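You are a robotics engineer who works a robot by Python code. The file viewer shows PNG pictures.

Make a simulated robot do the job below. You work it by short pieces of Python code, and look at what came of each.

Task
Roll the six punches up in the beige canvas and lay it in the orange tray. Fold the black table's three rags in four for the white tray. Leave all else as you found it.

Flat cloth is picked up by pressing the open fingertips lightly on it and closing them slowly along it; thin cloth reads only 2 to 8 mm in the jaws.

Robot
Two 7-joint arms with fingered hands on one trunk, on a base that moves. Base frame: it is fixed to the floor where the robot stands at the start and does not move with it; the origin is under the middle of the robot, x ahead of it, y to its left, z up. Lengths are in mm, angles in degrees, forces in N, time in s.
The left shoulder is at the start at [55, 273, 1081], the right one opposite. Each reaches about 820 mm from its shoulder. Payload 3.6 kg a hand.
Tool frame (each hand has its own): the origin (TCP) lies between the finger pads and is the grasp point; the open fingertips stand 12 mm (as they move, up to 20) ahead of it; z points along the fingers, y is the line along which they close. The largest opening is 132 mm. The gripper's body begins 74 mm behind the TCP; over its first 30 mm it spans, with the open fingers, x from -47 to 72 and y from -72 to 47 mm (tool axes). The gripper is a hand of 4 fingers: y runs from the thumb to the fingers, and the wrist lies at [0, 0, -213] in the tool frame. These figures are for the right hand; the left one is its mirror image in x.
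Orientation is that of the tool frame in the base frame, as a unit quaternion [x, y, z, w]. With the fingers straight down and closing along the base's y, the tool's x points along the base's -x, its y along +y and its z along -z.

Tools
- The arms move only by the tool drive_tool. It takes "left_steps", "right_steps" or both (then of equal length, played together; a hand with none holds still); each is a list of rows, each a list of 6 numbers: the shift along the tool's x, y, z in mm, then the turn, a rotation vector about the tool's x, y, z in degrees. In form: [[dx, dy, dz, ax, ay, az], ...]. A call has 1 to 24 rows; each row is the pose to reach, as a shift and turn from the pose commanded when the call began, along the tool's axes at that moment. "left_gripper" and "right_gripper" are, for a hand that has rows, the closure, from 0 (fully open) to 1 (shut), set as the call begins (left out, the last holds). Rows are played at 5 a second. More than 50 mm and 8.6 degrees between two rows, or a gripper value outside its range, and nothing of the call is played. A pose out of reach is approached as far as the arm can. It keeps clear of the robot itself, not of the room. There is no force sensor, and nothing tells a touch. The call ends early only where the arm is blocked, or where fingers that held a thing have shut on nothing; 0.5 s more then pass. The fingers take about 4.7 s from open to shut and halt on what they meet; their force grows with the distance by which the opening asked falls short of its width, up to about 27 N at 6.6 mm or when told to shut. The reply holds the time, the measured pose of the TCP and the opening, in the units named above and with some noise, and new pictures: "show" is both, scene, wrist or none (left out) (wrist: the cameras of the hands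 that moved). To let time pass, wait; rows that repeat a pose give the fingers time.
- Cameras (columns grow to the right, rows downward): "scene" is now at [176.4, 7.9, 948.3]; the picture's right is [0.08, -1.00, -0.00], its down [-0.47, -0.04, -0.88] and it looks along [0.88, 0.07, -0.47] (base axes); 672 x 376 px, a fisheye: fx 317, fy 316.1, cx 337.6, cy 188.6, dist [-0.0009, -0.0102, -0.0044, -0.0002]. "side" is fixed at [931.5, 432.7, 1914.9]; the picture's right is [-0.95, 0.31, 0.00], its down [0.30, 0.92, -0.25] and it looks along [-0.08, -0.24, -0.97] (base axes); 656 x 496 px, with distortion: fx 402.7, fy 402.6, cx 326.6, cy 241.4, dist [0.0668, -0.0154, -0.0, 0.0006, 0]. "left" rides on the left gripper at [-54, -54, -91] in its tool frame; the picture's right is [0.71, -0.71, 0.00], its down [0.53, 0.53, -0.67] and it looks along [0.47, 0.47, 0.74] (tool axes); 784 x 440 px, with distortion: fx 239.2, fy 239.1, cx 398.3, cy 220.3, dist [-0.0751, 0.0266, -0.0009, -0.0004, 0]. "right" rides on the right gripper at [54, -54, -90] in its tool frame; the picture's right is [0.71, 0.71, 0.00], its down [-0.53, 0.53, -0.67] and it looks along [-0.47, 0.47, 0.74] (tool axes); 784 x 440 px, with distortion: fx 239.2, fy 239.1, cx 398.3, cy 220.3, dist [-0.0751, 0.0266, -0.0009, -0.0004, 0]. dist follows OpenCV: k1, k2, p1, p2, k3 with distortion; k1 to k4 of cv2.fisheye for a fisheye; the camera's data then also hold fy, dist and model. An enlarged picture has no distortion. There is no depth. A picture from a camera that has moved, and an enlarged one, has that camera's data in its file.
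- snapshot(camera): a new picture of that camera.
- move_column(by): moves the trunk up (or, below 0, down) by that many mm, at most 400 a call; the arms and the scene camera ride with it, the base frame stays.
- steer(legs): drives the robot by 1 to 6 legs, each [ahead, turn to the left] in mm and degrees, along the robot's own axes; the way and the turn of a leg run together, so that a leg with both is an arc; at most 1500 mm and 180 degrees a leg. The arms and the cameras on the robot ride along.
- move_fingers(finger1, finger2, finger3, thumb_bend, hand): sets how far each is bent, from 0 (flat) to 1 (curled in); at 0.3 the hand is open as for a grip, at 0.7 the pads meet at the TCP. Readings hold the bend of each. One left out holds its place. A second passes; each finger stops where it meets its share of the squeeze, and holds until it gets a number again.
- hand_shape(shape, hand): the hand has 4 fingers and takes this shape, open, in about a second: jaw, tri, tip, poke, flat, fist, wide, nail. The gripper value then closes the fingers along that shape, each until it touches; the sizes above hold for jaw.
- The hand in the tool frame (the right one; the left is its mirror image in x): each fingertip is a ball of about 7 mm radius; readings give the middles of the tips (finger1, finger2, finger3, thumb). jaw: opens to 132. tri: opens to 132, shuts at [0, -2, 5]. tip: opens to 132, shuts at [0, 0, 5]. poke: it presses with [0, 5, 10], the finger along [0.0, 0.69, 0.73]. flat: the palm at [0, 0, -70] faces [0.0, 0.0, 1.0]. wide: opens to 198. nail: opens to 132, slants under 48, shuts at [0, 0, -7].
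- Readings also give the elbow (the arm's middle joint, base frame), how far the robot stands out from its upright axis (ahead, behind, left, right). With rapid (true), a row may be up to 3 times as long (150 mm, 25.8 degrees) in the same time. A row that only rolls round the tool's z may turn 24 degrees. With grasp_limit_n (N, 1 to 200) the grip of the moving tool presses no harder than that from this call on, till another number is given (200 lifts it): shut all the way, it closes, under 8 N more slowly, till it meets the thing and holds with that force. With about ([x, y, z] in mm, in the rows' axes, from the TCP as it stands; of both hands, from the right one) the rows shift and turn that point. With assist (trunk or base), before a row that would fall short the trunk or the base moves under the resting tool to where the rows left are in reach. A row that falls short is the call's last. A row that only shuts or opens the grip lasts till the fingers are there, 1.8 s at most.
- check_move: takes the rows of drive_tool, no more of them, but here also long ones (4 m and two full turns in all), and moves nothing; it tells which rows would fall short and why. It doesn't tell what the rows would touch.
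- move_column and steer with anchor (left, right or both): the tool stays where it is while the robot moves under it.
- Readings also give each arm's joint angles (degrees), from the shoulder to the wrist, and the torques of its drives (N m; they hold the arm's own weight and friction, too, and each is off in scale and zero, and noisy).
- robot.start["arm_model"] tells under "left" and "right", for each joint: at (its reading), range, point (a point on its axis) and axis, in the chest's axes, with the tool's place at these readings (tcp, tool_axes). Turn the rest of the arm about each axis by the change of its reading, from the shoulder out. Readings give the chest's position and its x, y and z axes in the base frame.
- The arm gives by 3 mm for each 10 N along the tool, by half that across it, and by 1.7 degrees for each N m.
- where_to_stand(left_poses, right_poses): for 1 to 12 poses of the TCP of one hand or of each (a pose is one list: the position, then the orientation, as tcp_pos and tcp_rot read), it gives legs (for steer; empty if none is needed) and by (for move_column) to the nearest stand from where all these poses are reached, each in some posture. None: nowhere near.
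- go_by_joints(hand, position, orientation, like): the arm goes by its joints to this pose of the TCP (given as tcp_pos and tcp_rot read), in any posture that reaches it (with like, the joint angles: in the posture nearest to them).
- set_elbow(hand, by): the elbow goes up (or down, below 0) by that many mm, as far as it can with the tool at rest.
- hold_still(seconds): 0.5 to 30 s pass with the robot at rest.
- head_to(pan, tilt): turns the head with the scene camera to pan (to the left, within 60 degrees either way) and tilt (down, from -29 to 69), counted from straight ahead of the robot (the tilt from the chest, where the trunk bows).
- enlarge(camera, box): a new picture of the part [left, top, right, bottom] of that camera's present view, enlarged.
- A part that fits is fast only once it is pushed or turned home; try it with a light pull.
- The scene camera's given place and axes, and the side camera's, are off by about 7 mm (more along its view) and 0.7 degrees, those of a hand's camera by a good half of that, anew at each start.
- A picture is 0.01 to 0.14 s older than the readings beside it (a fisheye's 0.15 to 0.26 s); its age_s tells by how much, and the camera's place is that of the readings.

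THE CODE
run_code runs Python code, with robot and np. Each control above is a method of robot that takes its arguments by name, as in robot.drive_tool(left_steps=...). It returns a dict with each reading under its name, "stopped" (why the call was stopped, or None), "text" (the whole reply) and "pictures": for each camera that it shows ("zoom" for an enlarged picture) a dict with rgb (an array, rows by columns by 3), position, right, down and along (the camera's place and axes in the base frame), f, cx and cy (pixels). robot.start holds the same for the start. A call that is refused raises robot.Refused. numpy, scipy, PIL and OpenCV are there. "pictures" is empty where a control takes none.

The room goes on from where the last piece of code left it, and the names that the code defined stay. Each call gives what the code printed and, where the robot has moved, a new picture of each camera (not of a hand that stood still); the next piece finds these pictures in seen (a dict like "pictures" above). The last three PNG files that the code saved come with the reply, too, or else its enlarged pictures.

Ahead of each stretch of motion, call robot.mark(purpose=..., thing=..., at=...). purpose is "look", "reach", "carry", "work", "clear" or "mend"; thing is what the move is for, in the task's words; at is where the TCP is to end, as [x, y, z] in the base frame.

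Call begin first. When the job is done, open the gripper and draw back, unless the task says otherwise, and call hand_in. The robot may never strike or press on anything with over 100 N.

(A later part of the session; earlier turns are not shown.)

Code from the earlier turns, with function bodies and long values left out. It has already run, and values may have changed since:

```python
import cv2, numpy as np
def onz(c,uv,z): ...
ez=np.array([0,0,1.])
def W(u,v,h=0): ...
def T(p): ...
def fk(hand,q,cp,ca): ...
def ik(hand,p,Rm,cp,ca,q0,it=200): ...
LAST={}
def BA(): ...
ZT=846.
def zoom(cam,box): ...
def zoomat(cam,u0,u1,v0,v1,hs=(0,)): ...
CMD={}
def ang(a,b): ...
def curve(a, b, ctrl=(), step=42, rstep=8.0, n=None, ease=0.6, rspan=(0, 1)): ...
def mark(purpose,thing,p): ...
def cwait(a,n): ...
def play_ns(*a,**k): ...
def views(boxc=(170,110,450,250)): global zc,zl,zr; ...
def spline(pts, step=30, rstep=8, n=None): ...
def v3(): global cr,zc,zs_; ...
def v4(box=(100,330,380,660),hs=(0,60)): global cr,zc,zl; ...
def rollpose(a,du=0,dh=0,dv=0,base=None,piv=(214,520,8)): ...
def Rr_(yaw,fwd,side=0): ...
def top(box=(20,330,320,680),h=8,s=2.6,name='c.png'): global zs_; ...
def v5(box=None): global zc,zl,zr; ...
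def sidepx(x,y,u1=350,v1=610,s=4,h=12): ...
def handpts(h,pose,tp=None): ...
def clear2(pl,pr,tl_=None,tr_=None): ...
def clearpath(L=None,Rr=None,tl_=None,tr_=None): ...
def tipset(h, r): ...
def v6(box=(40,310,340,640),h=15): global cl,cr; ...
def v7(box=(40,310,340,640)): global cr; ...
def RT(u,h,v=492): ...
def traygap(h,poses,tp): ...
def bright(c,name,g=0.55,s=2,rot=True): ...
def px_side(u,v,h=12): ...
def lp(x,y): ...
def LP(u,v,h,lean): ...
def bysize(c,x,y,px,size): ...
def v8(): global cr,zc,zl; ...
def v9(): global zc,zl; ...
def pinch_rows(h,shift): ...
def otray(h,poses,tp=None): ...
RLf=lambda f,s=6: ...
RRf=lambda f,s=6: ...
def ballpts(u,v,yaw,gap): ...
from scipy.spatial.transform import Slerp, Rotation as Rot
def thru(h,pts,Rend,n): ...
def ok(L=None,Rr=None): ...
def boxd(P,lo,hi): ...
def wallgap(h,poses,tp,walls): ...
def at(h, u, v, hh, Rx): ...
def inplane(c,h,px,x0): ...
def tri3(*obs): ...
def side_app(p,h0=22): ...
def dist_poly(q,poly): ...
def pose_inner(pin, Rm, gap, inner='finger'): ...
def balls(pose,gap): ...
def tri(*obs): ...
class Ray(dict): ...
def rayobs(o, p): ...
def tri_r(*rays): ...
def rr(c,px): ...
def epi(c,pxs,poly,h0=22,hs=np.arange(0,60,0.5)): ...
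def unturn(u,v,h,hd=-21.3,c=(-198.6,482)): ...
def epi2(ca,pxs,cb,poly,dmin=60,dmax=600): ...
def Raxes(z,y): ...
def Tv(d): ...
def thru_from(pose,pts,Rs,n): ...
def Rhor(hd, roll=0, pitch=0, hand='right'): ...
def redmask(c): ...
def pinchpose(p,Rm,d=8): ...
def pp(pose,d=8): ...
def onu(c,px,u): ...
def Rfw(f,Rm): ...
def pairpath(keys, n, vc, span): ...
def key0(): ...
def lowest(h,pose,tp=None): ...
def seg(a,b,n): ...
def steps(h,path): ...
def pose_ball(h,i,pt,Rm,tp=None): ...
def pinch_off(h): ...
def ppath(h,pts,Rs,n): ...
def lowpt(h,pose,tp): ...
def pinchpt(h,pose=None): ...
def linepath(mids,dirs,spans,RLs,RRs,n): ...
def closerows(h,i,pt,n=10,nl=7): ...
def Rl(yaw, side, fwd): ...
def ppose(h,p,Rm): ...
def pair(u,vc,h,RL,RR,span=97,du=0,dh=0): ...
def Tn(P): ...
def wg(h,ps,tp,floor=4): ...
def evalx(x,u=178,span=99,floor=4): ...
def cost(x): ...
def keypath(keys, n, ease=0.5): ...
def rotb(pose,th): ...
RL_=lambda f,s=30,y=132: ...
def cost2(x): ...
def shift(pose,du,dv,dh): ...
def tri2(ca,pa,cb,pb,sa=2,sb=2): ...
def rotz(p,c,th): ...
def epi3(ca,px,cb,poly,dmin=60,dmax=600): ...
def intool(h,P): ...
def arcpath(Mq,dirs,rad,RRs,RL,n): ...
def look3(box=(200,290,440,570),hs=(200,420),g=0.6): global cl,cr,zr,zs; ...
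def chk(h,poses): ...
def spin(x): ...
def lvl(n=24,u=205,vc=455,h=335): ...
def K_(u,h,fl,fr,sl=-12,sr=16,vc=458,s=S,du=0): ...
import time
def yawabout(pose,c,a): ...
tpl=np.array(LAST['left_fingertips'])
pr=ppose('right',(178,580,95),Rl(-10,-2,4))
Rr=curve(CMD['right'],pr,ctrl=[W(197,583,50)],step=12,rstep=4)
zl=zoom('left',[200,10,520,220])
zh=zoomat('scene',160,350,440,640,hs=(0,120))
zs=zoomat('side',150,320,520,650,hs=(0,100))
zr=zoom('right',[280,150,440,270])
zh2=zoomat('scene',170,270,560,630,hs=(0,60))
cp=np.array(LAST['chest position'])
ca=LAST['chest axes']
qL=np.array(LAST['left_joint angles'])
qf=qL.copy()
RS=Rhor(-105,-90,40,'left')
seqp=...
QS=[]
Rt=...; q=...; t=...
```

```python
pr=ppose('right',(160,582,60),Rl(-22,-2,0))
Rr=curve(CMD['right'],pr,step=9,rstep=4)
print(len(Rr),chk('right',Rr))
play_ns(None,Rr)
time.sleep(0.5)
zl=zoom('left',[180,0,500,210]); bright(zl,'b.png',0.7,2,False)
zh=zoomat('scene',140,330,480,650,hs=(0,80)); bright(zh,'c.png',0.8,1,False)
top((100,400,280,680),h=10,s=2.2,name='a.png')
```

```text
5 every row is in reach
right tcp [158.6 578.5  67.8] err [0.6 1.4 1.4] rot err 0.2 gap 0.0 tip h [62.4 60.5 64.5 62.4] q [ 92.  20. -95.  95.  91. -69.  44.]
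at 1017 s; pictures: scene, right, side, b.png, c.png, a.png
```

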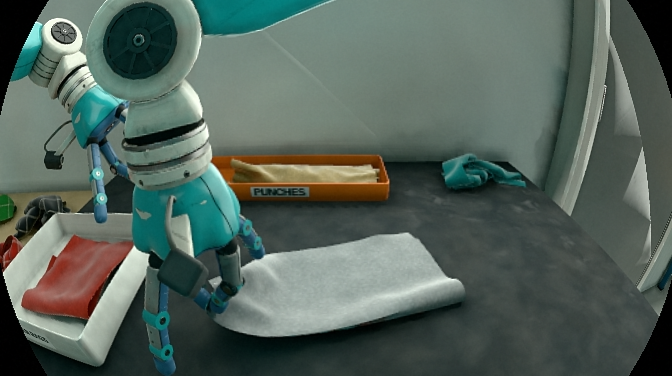

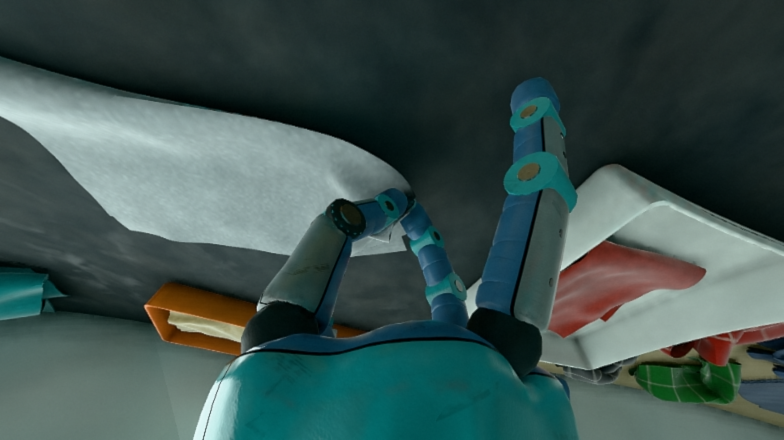

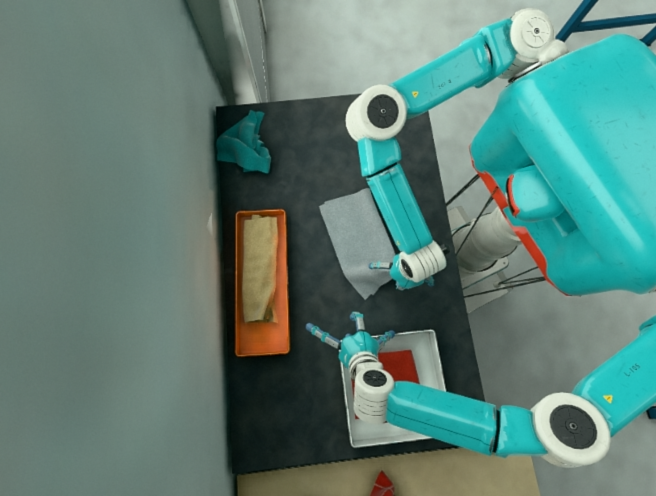

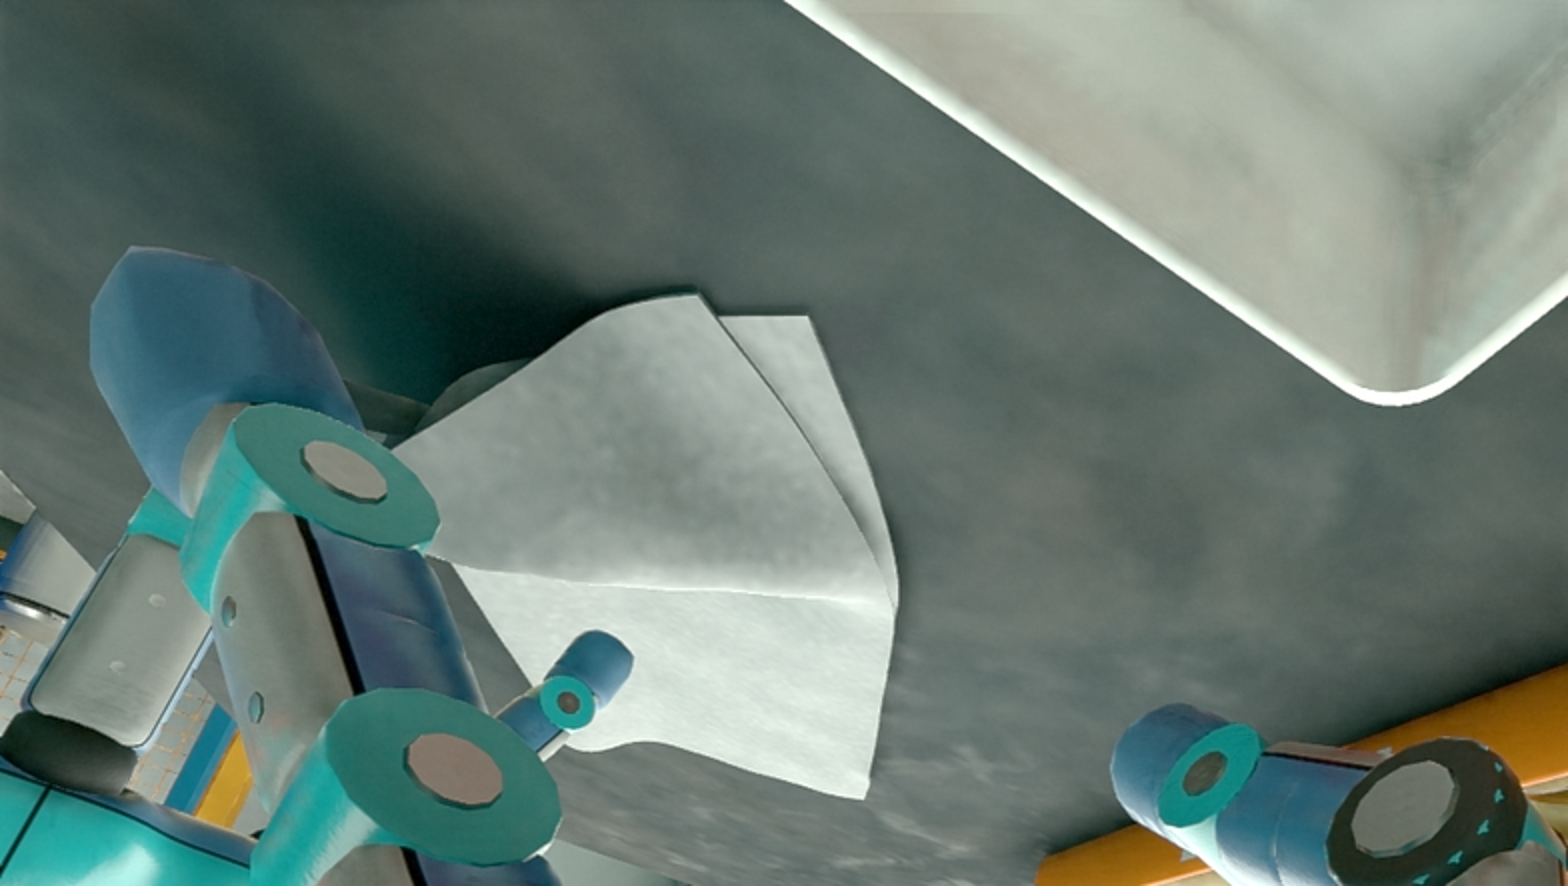

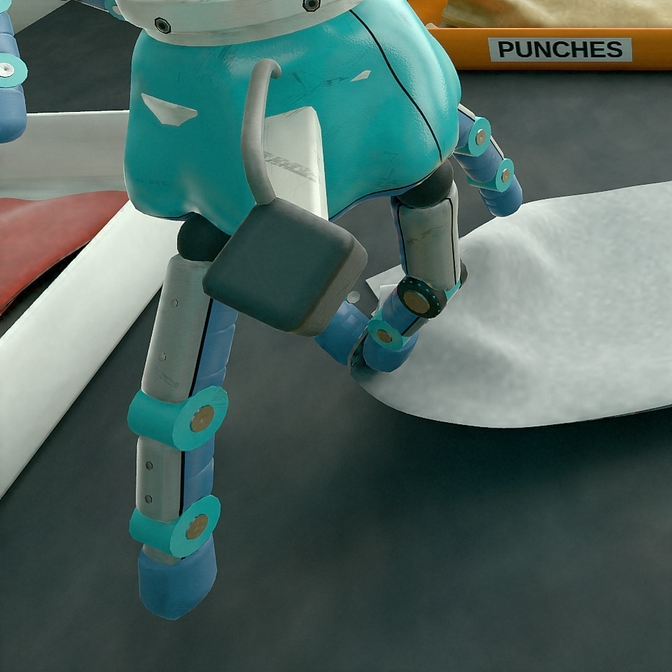

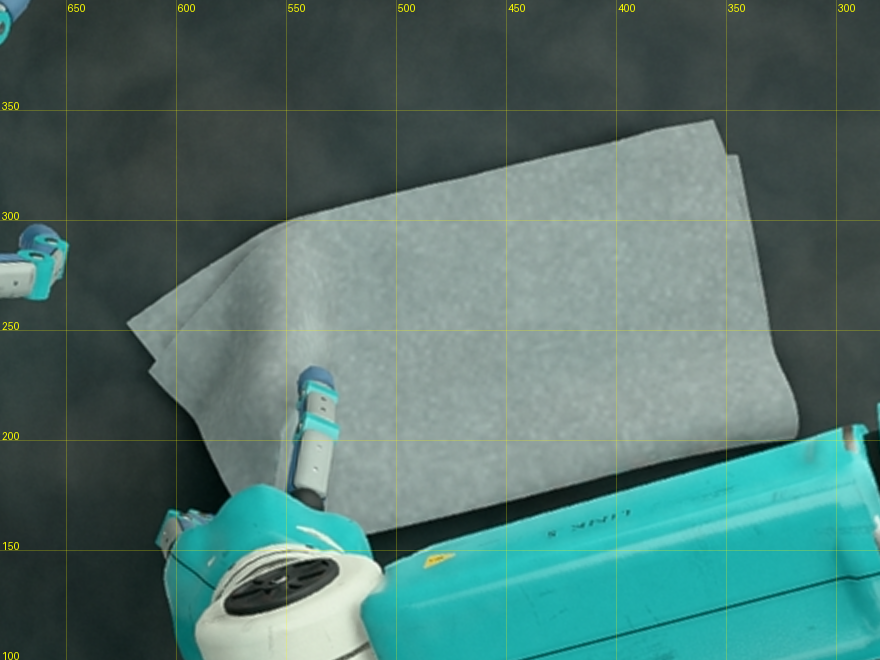

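```python
pr=ppose('right',(108,574,52),Rl(14,-4,0))
Rr=curve(CMD['right'],pr,step=9,rstep=5)
print(len(Rr),chk('right',Rr))
mark('work','grey rag',pr[0])
play_ns(None,Rr)
time.sleep(0.5)
zl=zoom('left',[160,0,480,210]); bright(zl,'b.png',0.7,2,False)
zh=zoomat('scene',100,330,480,650,hs=(0,80)); bright(zh,'c.png',0.8,1,False)
top((60,380,280,680),h=10,s=2.2,name='a.png')
```

```text
8 every row is in reach
right tcp [110.5 570.8  59.1] err [1.  1.7 0.5] rot err 0.6 gap 0.0 tip h [55.7 51.4 53.8 53.7] q [ 92.  17. -96. 100.  88. -70.  17.]
at 1019 s; pictures: scene, right, side, b.png, c.png, a.png
```

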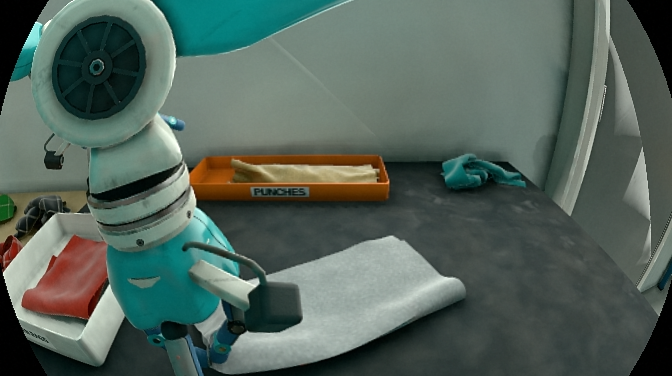

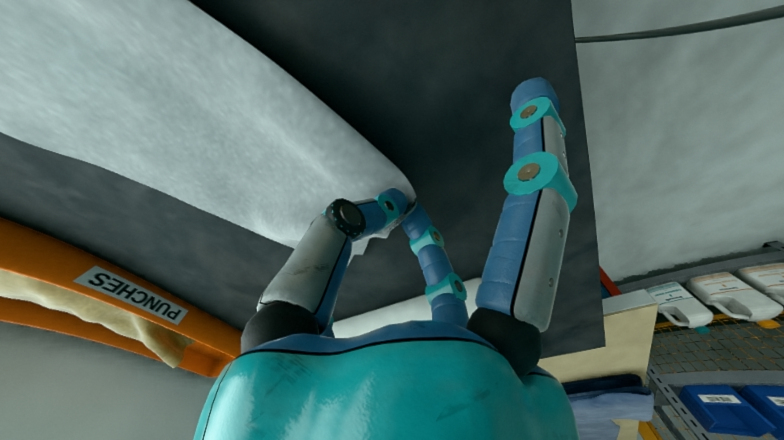

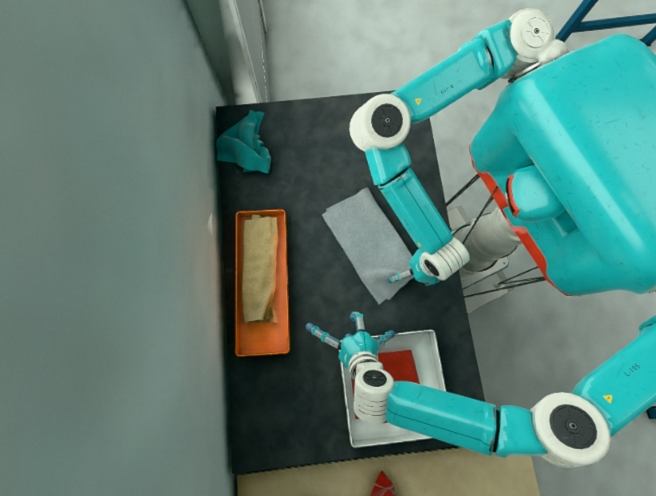

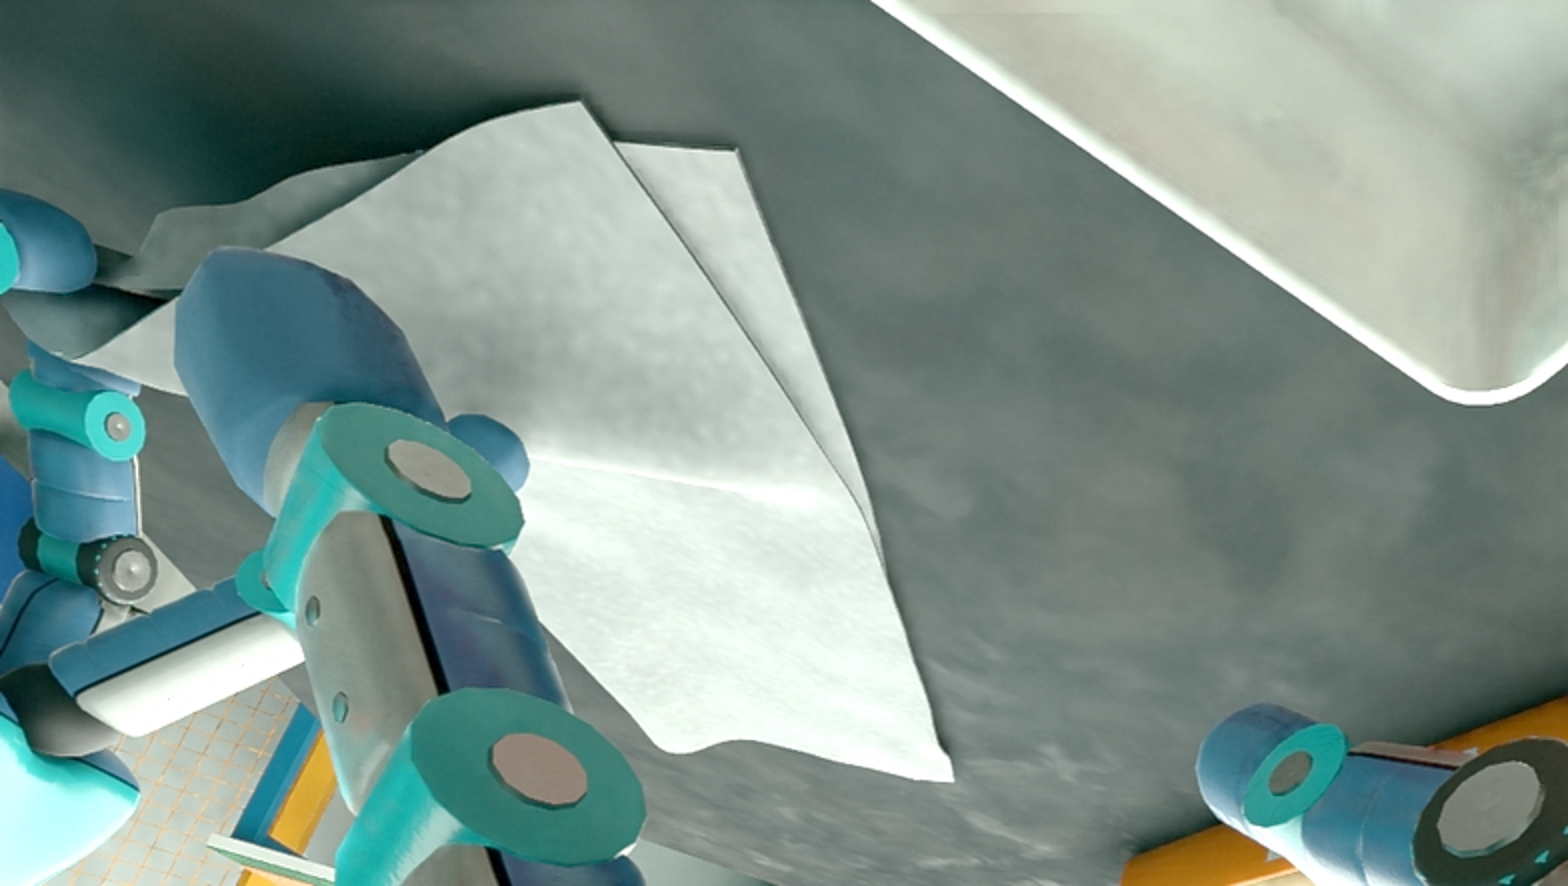

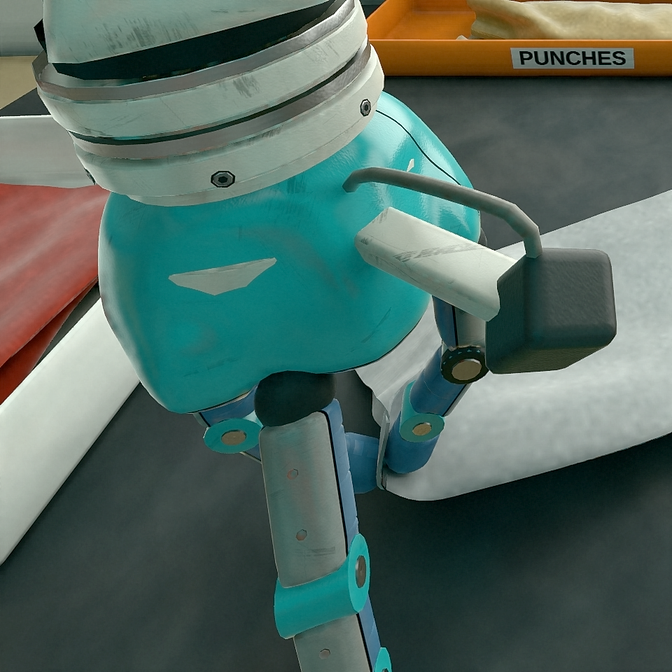

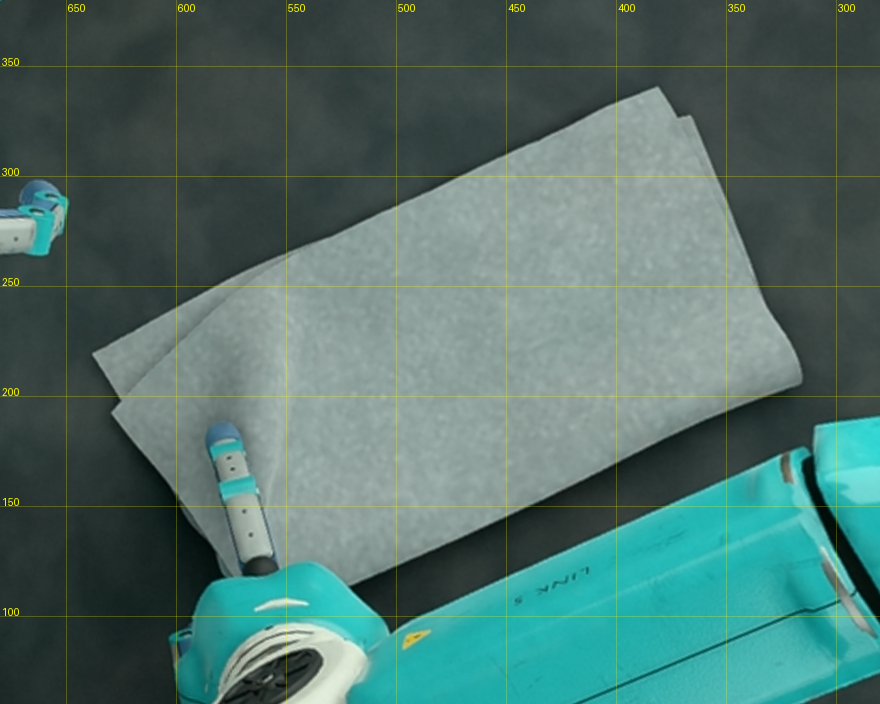

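```python
def onvp(c,px,a,b):
    o,d=rr(c,px); A=W(*a,0);B=W(*b,0); n=np.cross(B-A,ez); return T(o+d*((A-o)@n)/(d@n))
print(T(np.array(zl['position'])))
for px in [(135,262),(160,212),(240,203),(300,175),(420,152),(615,141),(737,150)]:
    print('bot',px,onvp(zl,(px[0]/2,px[1]/2),(112,583),(219,632)).round(0),[T(onz(zl,(px[0]/2,px[1]/2),ZT+h_)).round(0)[:2] for h_ in (8,20,35)])
for px in [(75,358),(175,298),(270,245),(420,152),(500,116),(580,101)]:
    print('top',px,onvp(zl,(px[0]/2,px[1]/2),(108,568),(193,623)).round(0))
zs=zoomat('side',80,260,540,660,hs=(0,60)); bright(zs,'a.png',0.7,2,False)
zr=zoom('right',[310,160,440,270]); bright(zr,'b.png',0.7,2,False)
```

```text
[261.5 799.1 169.8]
bot (135, 262) [136. 594.  60.] [array([ 77., 498.]), array([ 91., 520.]), array([108., 548.])]
bot (160, 212) [135. 593.  48.] [array([ 93., 525.]), array([105., 546.]), array([121., 571.])]
bot (240, 203) [146. 598.  43.] [array([114., 544.]), array([125., 563.]), array([139., 587.])]
bot (300, 175) [152. 601.  34.] [array([131., 564.]), array([141., 581.]), array([153., 603.])]
bot (420, 152) [168. 609.  23.] [array([159., 590.]), array([167., 605.]), array([176., 625.])]
bot (615, 141) [198. 622.  11.] [array([197., 620.]), array([202., 633.]), array([208., 649.])]
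bot (737, 150) [218. 632.   6.] [array([218., 633.]), array([222., 645.]), array([226., 661.])]
top (75, 358) [129. 582.  75.]
top (175, 298) [140. 588.  60.]
top (270, 245) [150. 595.  46.]
top (420, 152) [167. 606.  21.]
top (500, 116) [177. 613.  11.]
top (580, 101) [190. 621.   6.]
at 1019 s; pictures: a.png, b.png
```

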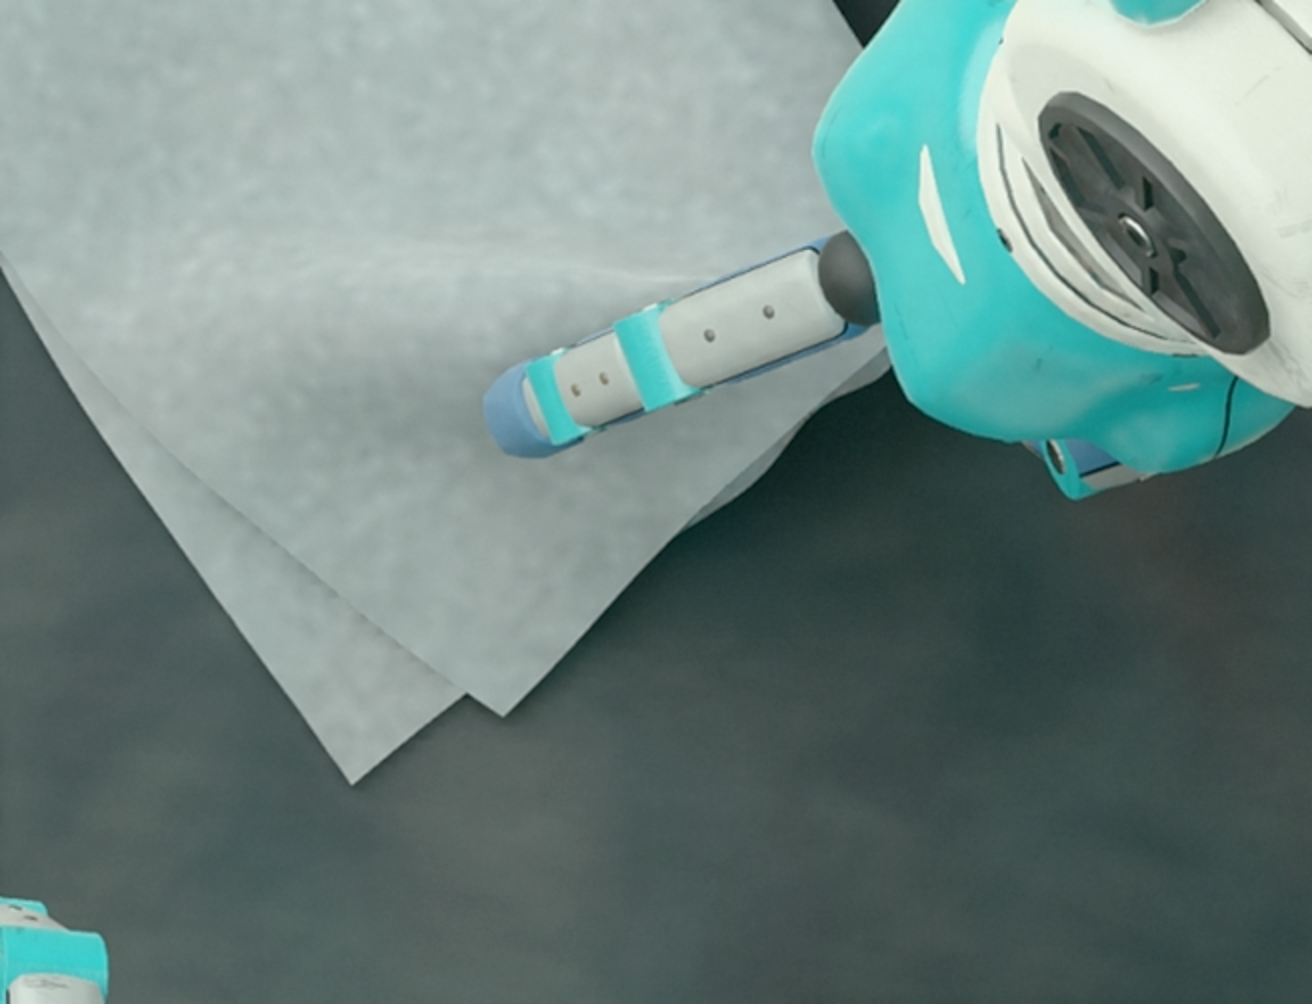

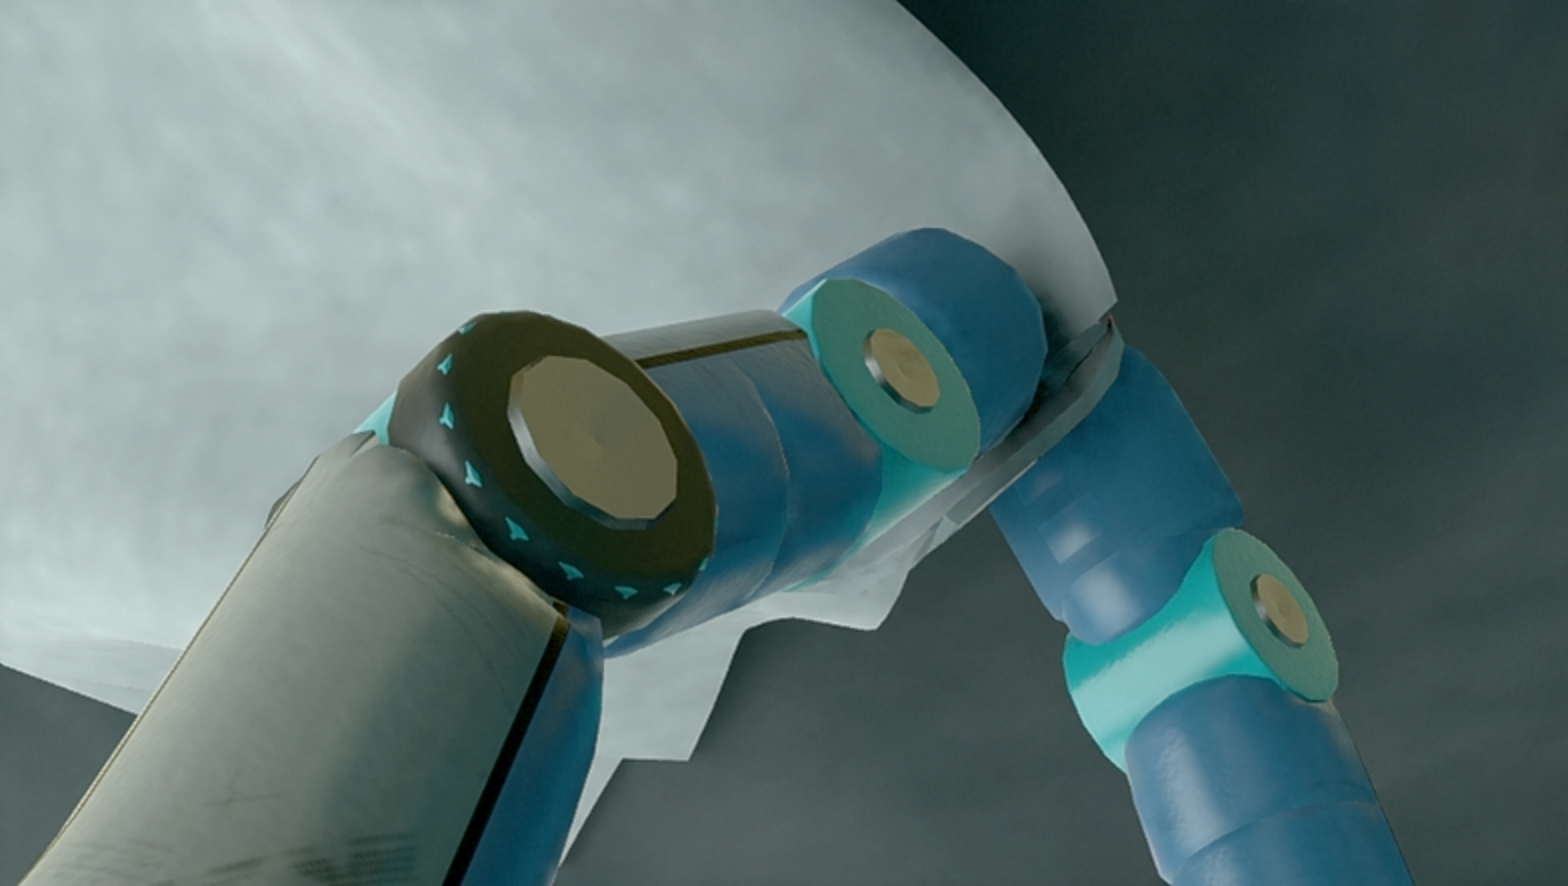

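```python
qL=np.array(LAST['left_joint angles'])
for hd,roll,pit in [(-80,0,25),(-80,20,25),(-65,0,20),(-65,0,0),(-50,0,10),(-95,0,20),(-80,0,0),(-80,-20,10)]:
    Rm=Rhor(hd,roll,pit,'left'); p=W(190,560,125)
    q=qL.copy()
    for ps in seg(CMD['left'],(p,Rm),10): q,e=ik('left',ps[0],ps[1],cp,ca,q)
    q2,e2=ik('left',p,Rm,cp,ca,np.array([80,27,-95,54,-28,71,0.]))
    print(hd,roll,pit,q.round(0),round(e,1),'| flipped',q2.round(0),round(e2,1),'cam',T(p+Rm.apply([-54,-54,-91])).round(0))
q=qL.copy()
for p,Rm in [ppose('left',(240,700,370),Rl(130,-25,10)),ppose('left',(240,700,370),Rl(90,-25,10)),ppose('left',(290,880,320),Rl(90,-15,20)),ppose('left',(126,880,175),Rl(90,-15,10)),ppose('left',(260,875,65),Rl(90,-10,10))]:
    q,e=ik('left',p,Rm,cp,ca,q); print(T(p).round(0),q.round(0),round(e,1))
```

```text
-80 0 25 [  60.   40.  -73.   97.  127.  -34. -158.] 0.1 | flipped [ 71.  42. -89.  97. -27.  27.   3.] 0.0 cam [225. 673. 115.]
-80 20 25 [  62.   41.  -76.   97.  132.  -33. -141.] 0.1 | flipped [ 74.  42. -92.  97. -21.  26.  18.] 0.0 cam [202. 676. 101.]
-65 0 20 [  59.   44.  -79.  107.  114.  -11. -141.] 0.2 | flipped [ 66.  45. -88. 107. -28.   6.   5.] 0.0 cam [195. 677. 105.]
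-65 0 0 [  25.   26.  -43.   97.  117.  -37. -170.] 0.3 | flipped [ 40.  38. -66.  98. -17.  23. -23.] 0.2 cam [200. 665.  71.]
-50 0 10 [  84.   37. -120.  113.  115.   43. -123.] 0.1 | flipped [ 48.  43. -77. 113. -30. -10.  -3.] 0.0 cam [168. 671.  88.]
-95 0 20 [  52.   28.  -55.   80.  125.  -64. -170.] 0.3 | flipped [ 69.  35. -84.  80. -22.  51.  -9.] 0.1 cam [253. 659. 105.]
-80 0 0 [  26.   13.  -27.   84.  109.  -68. -170.] 0.3 | flipped [ 50.  35. -71.  85. -13.  43. -23.] 0.2 cam [227. 659.  71.]
-80 -20 10 [  25.    7.  -19.   89.   90.  -78. -170.] 30.0 | flipped [ 54.  38. -73.  91. -24.  36. -29.] 0.1 cam [242. 666. 109.]
[240. 702. 374.] [ 111.   52.  -87.   82.  133.  -72. -113.] 0.1
[240. 702. 374.] [ 107.   52.  -80.   82.  128.  -75. -150.] 0.0
[289. 881. 325.] [  90.   56.  -67.   69.  107.  -80. -170.] 0.7
[126. 881. 180.] [  72.   78.  -71.  108.  104.  -68. -159.] 0.1
[260. 876.  70.] [  71.   49.  -77.   72.   95.  -65. -167.] 0.1
at 1019 s; pictures: none, as the robot has not moved
```

```python
pr=ppose('right',(175,490,218),Rl(62,8,0))
Rr=curve(CMD['right'],pr,ctrl=[W(118,565,160)],step=16,rstep=5)
print(len(Rr),chk('right',Rr),clearpath(None,Rr))
mark('work','grey rag',pr[0])
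play_ns(None,Rr)
time.sleep(1.0)
zl=zoom('left',[180,40,520,280]); bright(zl,'b.png',0.7,2,False)
zh=zoomat('scene',150,280,420,620,hs=(0,240)); bright(zh,'c.png',0.8,2,False)
top((60,380,280,680),h=80,s=2.2,name='a.png')
```

```text
15 every row is in reach [114, 111, 109, 107, 105, 106, 109, 106, 104, 104, 106, 109, 113, 118, 123]
right tcp [179.8 487.3 224.8] err [-0.1  0.7  1. ] rot err 0.5 gap 0.0 tip h [210.7 218.7 230.1 219.4] q [ 99.  51. -82. 121. 100. -72. -43.]
at 1024 s; pictures: scene, right, side, b.png, c.png, a.png
```

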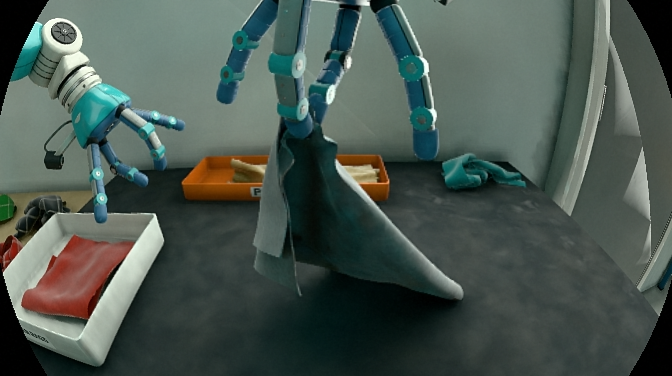

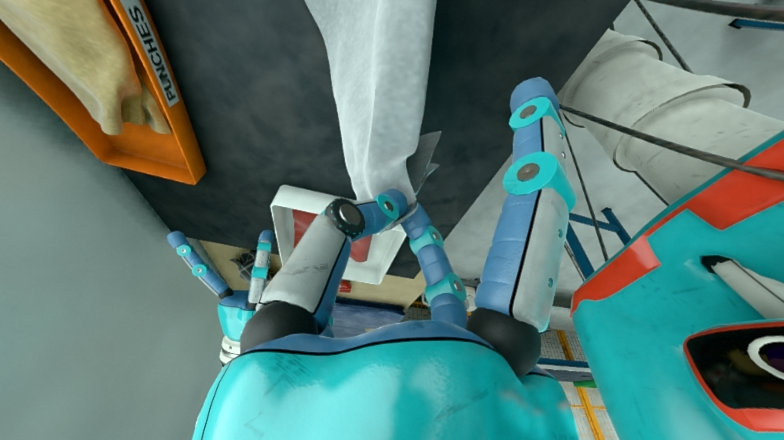

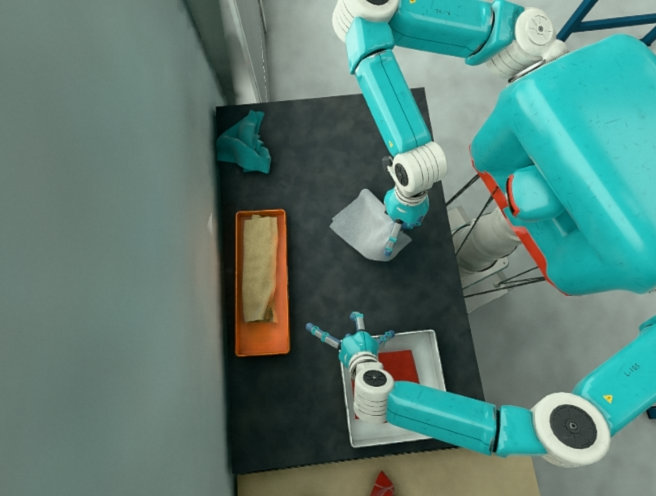

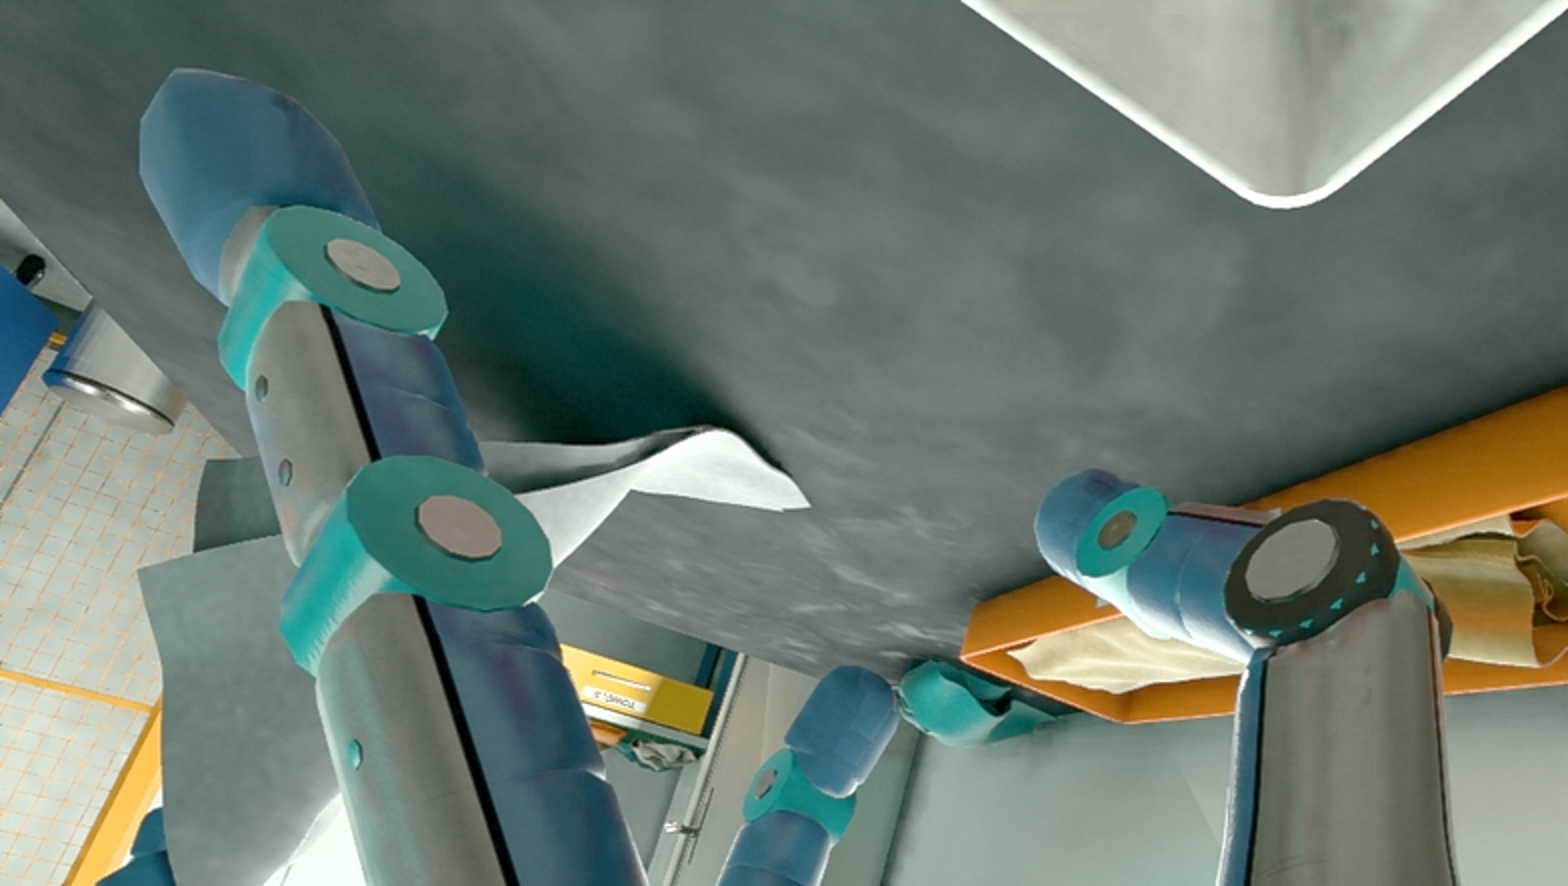

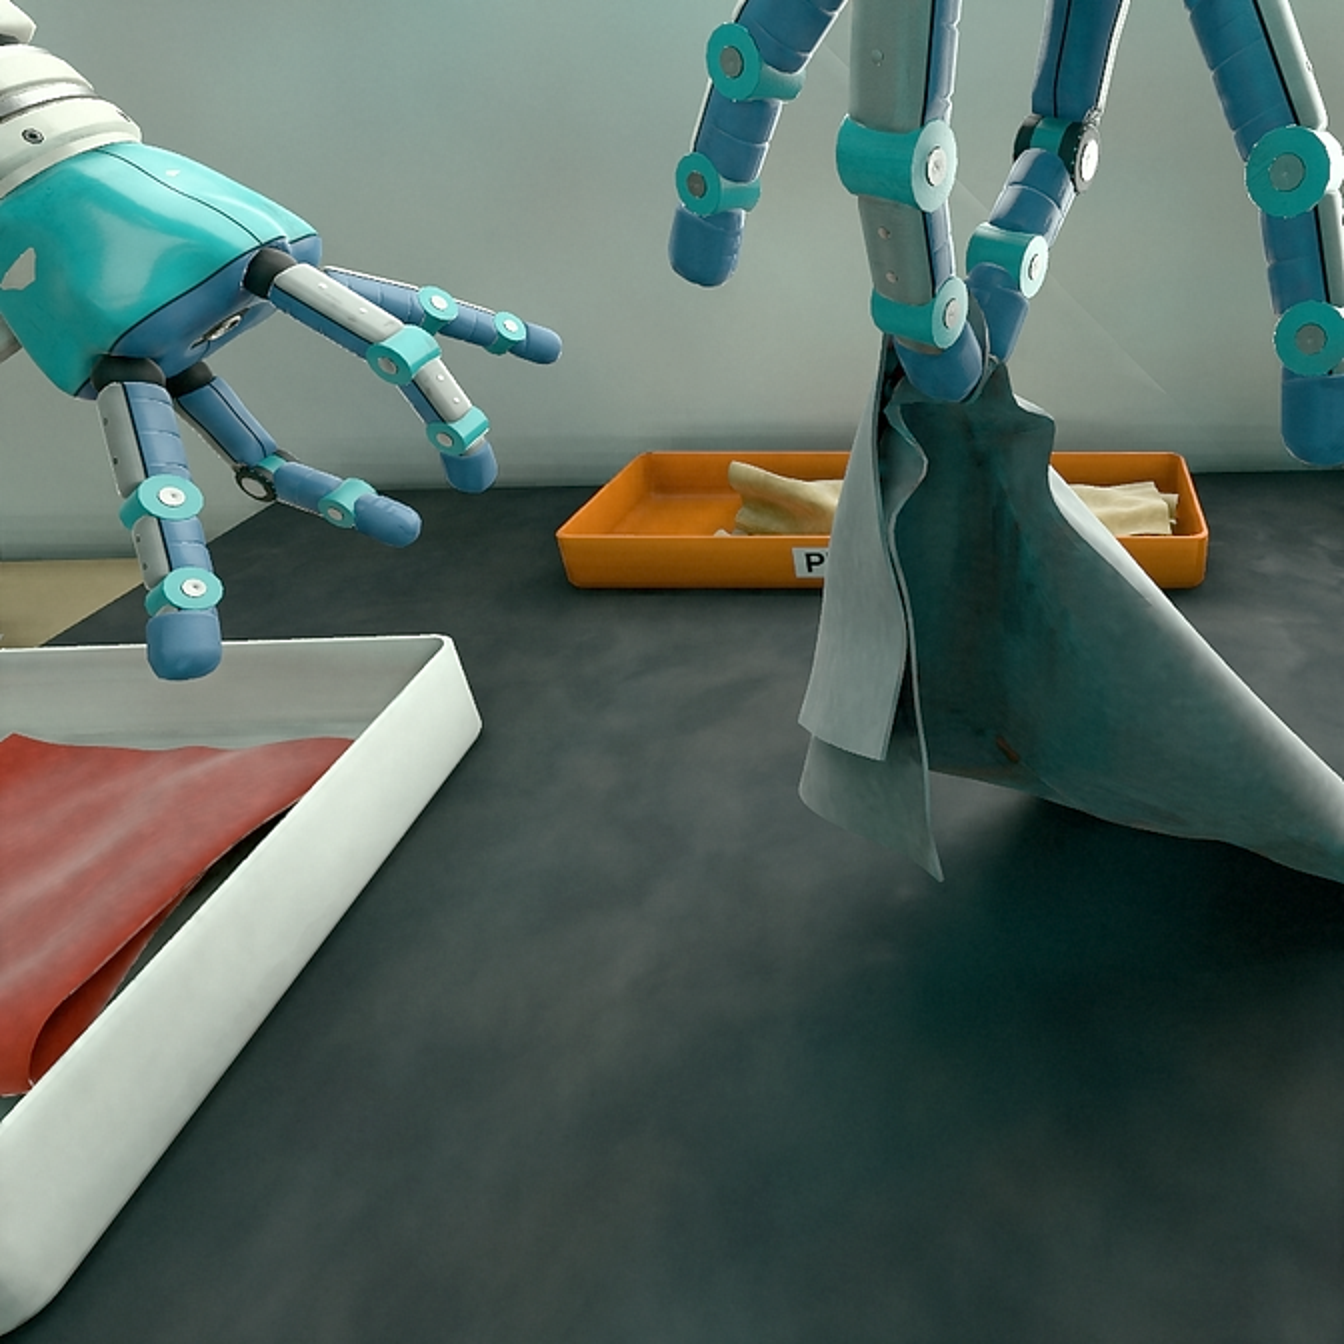

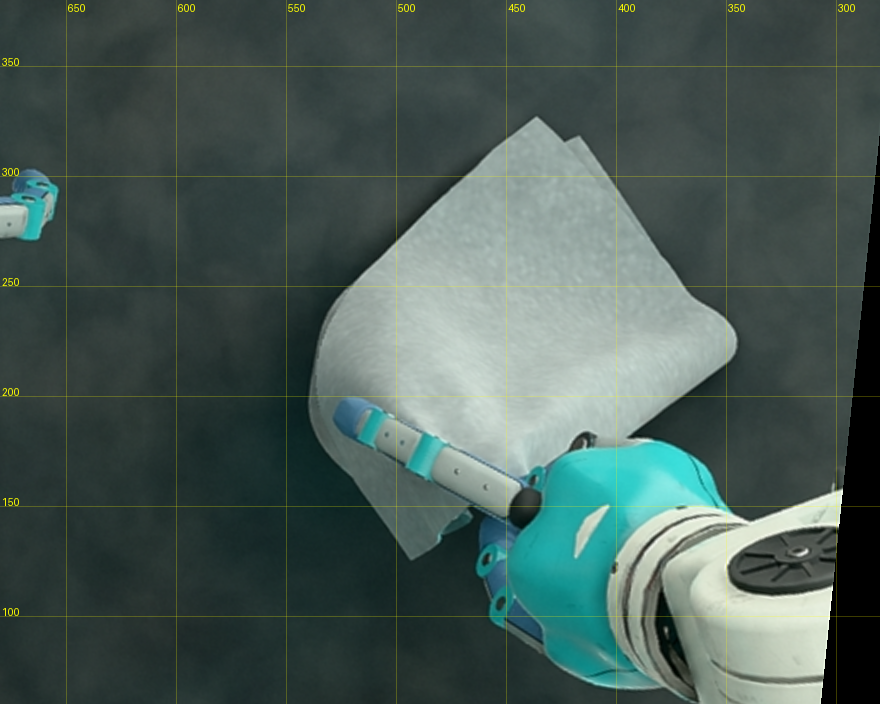

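```python
pr=ppose('right',(185,500,218),Rl(-8,0,-28))
Rr=curve(CMD['right'],pr,step=16,rstep=6)
print(len(Rr),chk('right',Rr),clearpath(None,Rr))
play_ns(None,Rr)
time.sleep(1.0)
zl=zoom('left',[180,60,520,300]); bright(zl,'b.png',0.7,2,False)
zh=zoomat('scene',150,280,420,620,hs=(0,240)); bright(zh,'c.png',0.8,2,False)
top((60,380,280,680),h=80,s=2.2,name='a.png')
```

```text
15 every row is in reach [122, 120, 120, 121, 122, 124, 128, 132, 136, 141, 147, 151, 148, 144, 142]
right tcp [187.5 495.2 224.5] err [0.2 0.6 0.7] rot err 0.5 gap 0.0 tip h [256.1 217.6 185.2 219.2] q [ 97.  45. -87.  95. 131. -81.   1.]
at 1029 s; pictures: scene, right, side, b.png, c.png, a.png
```

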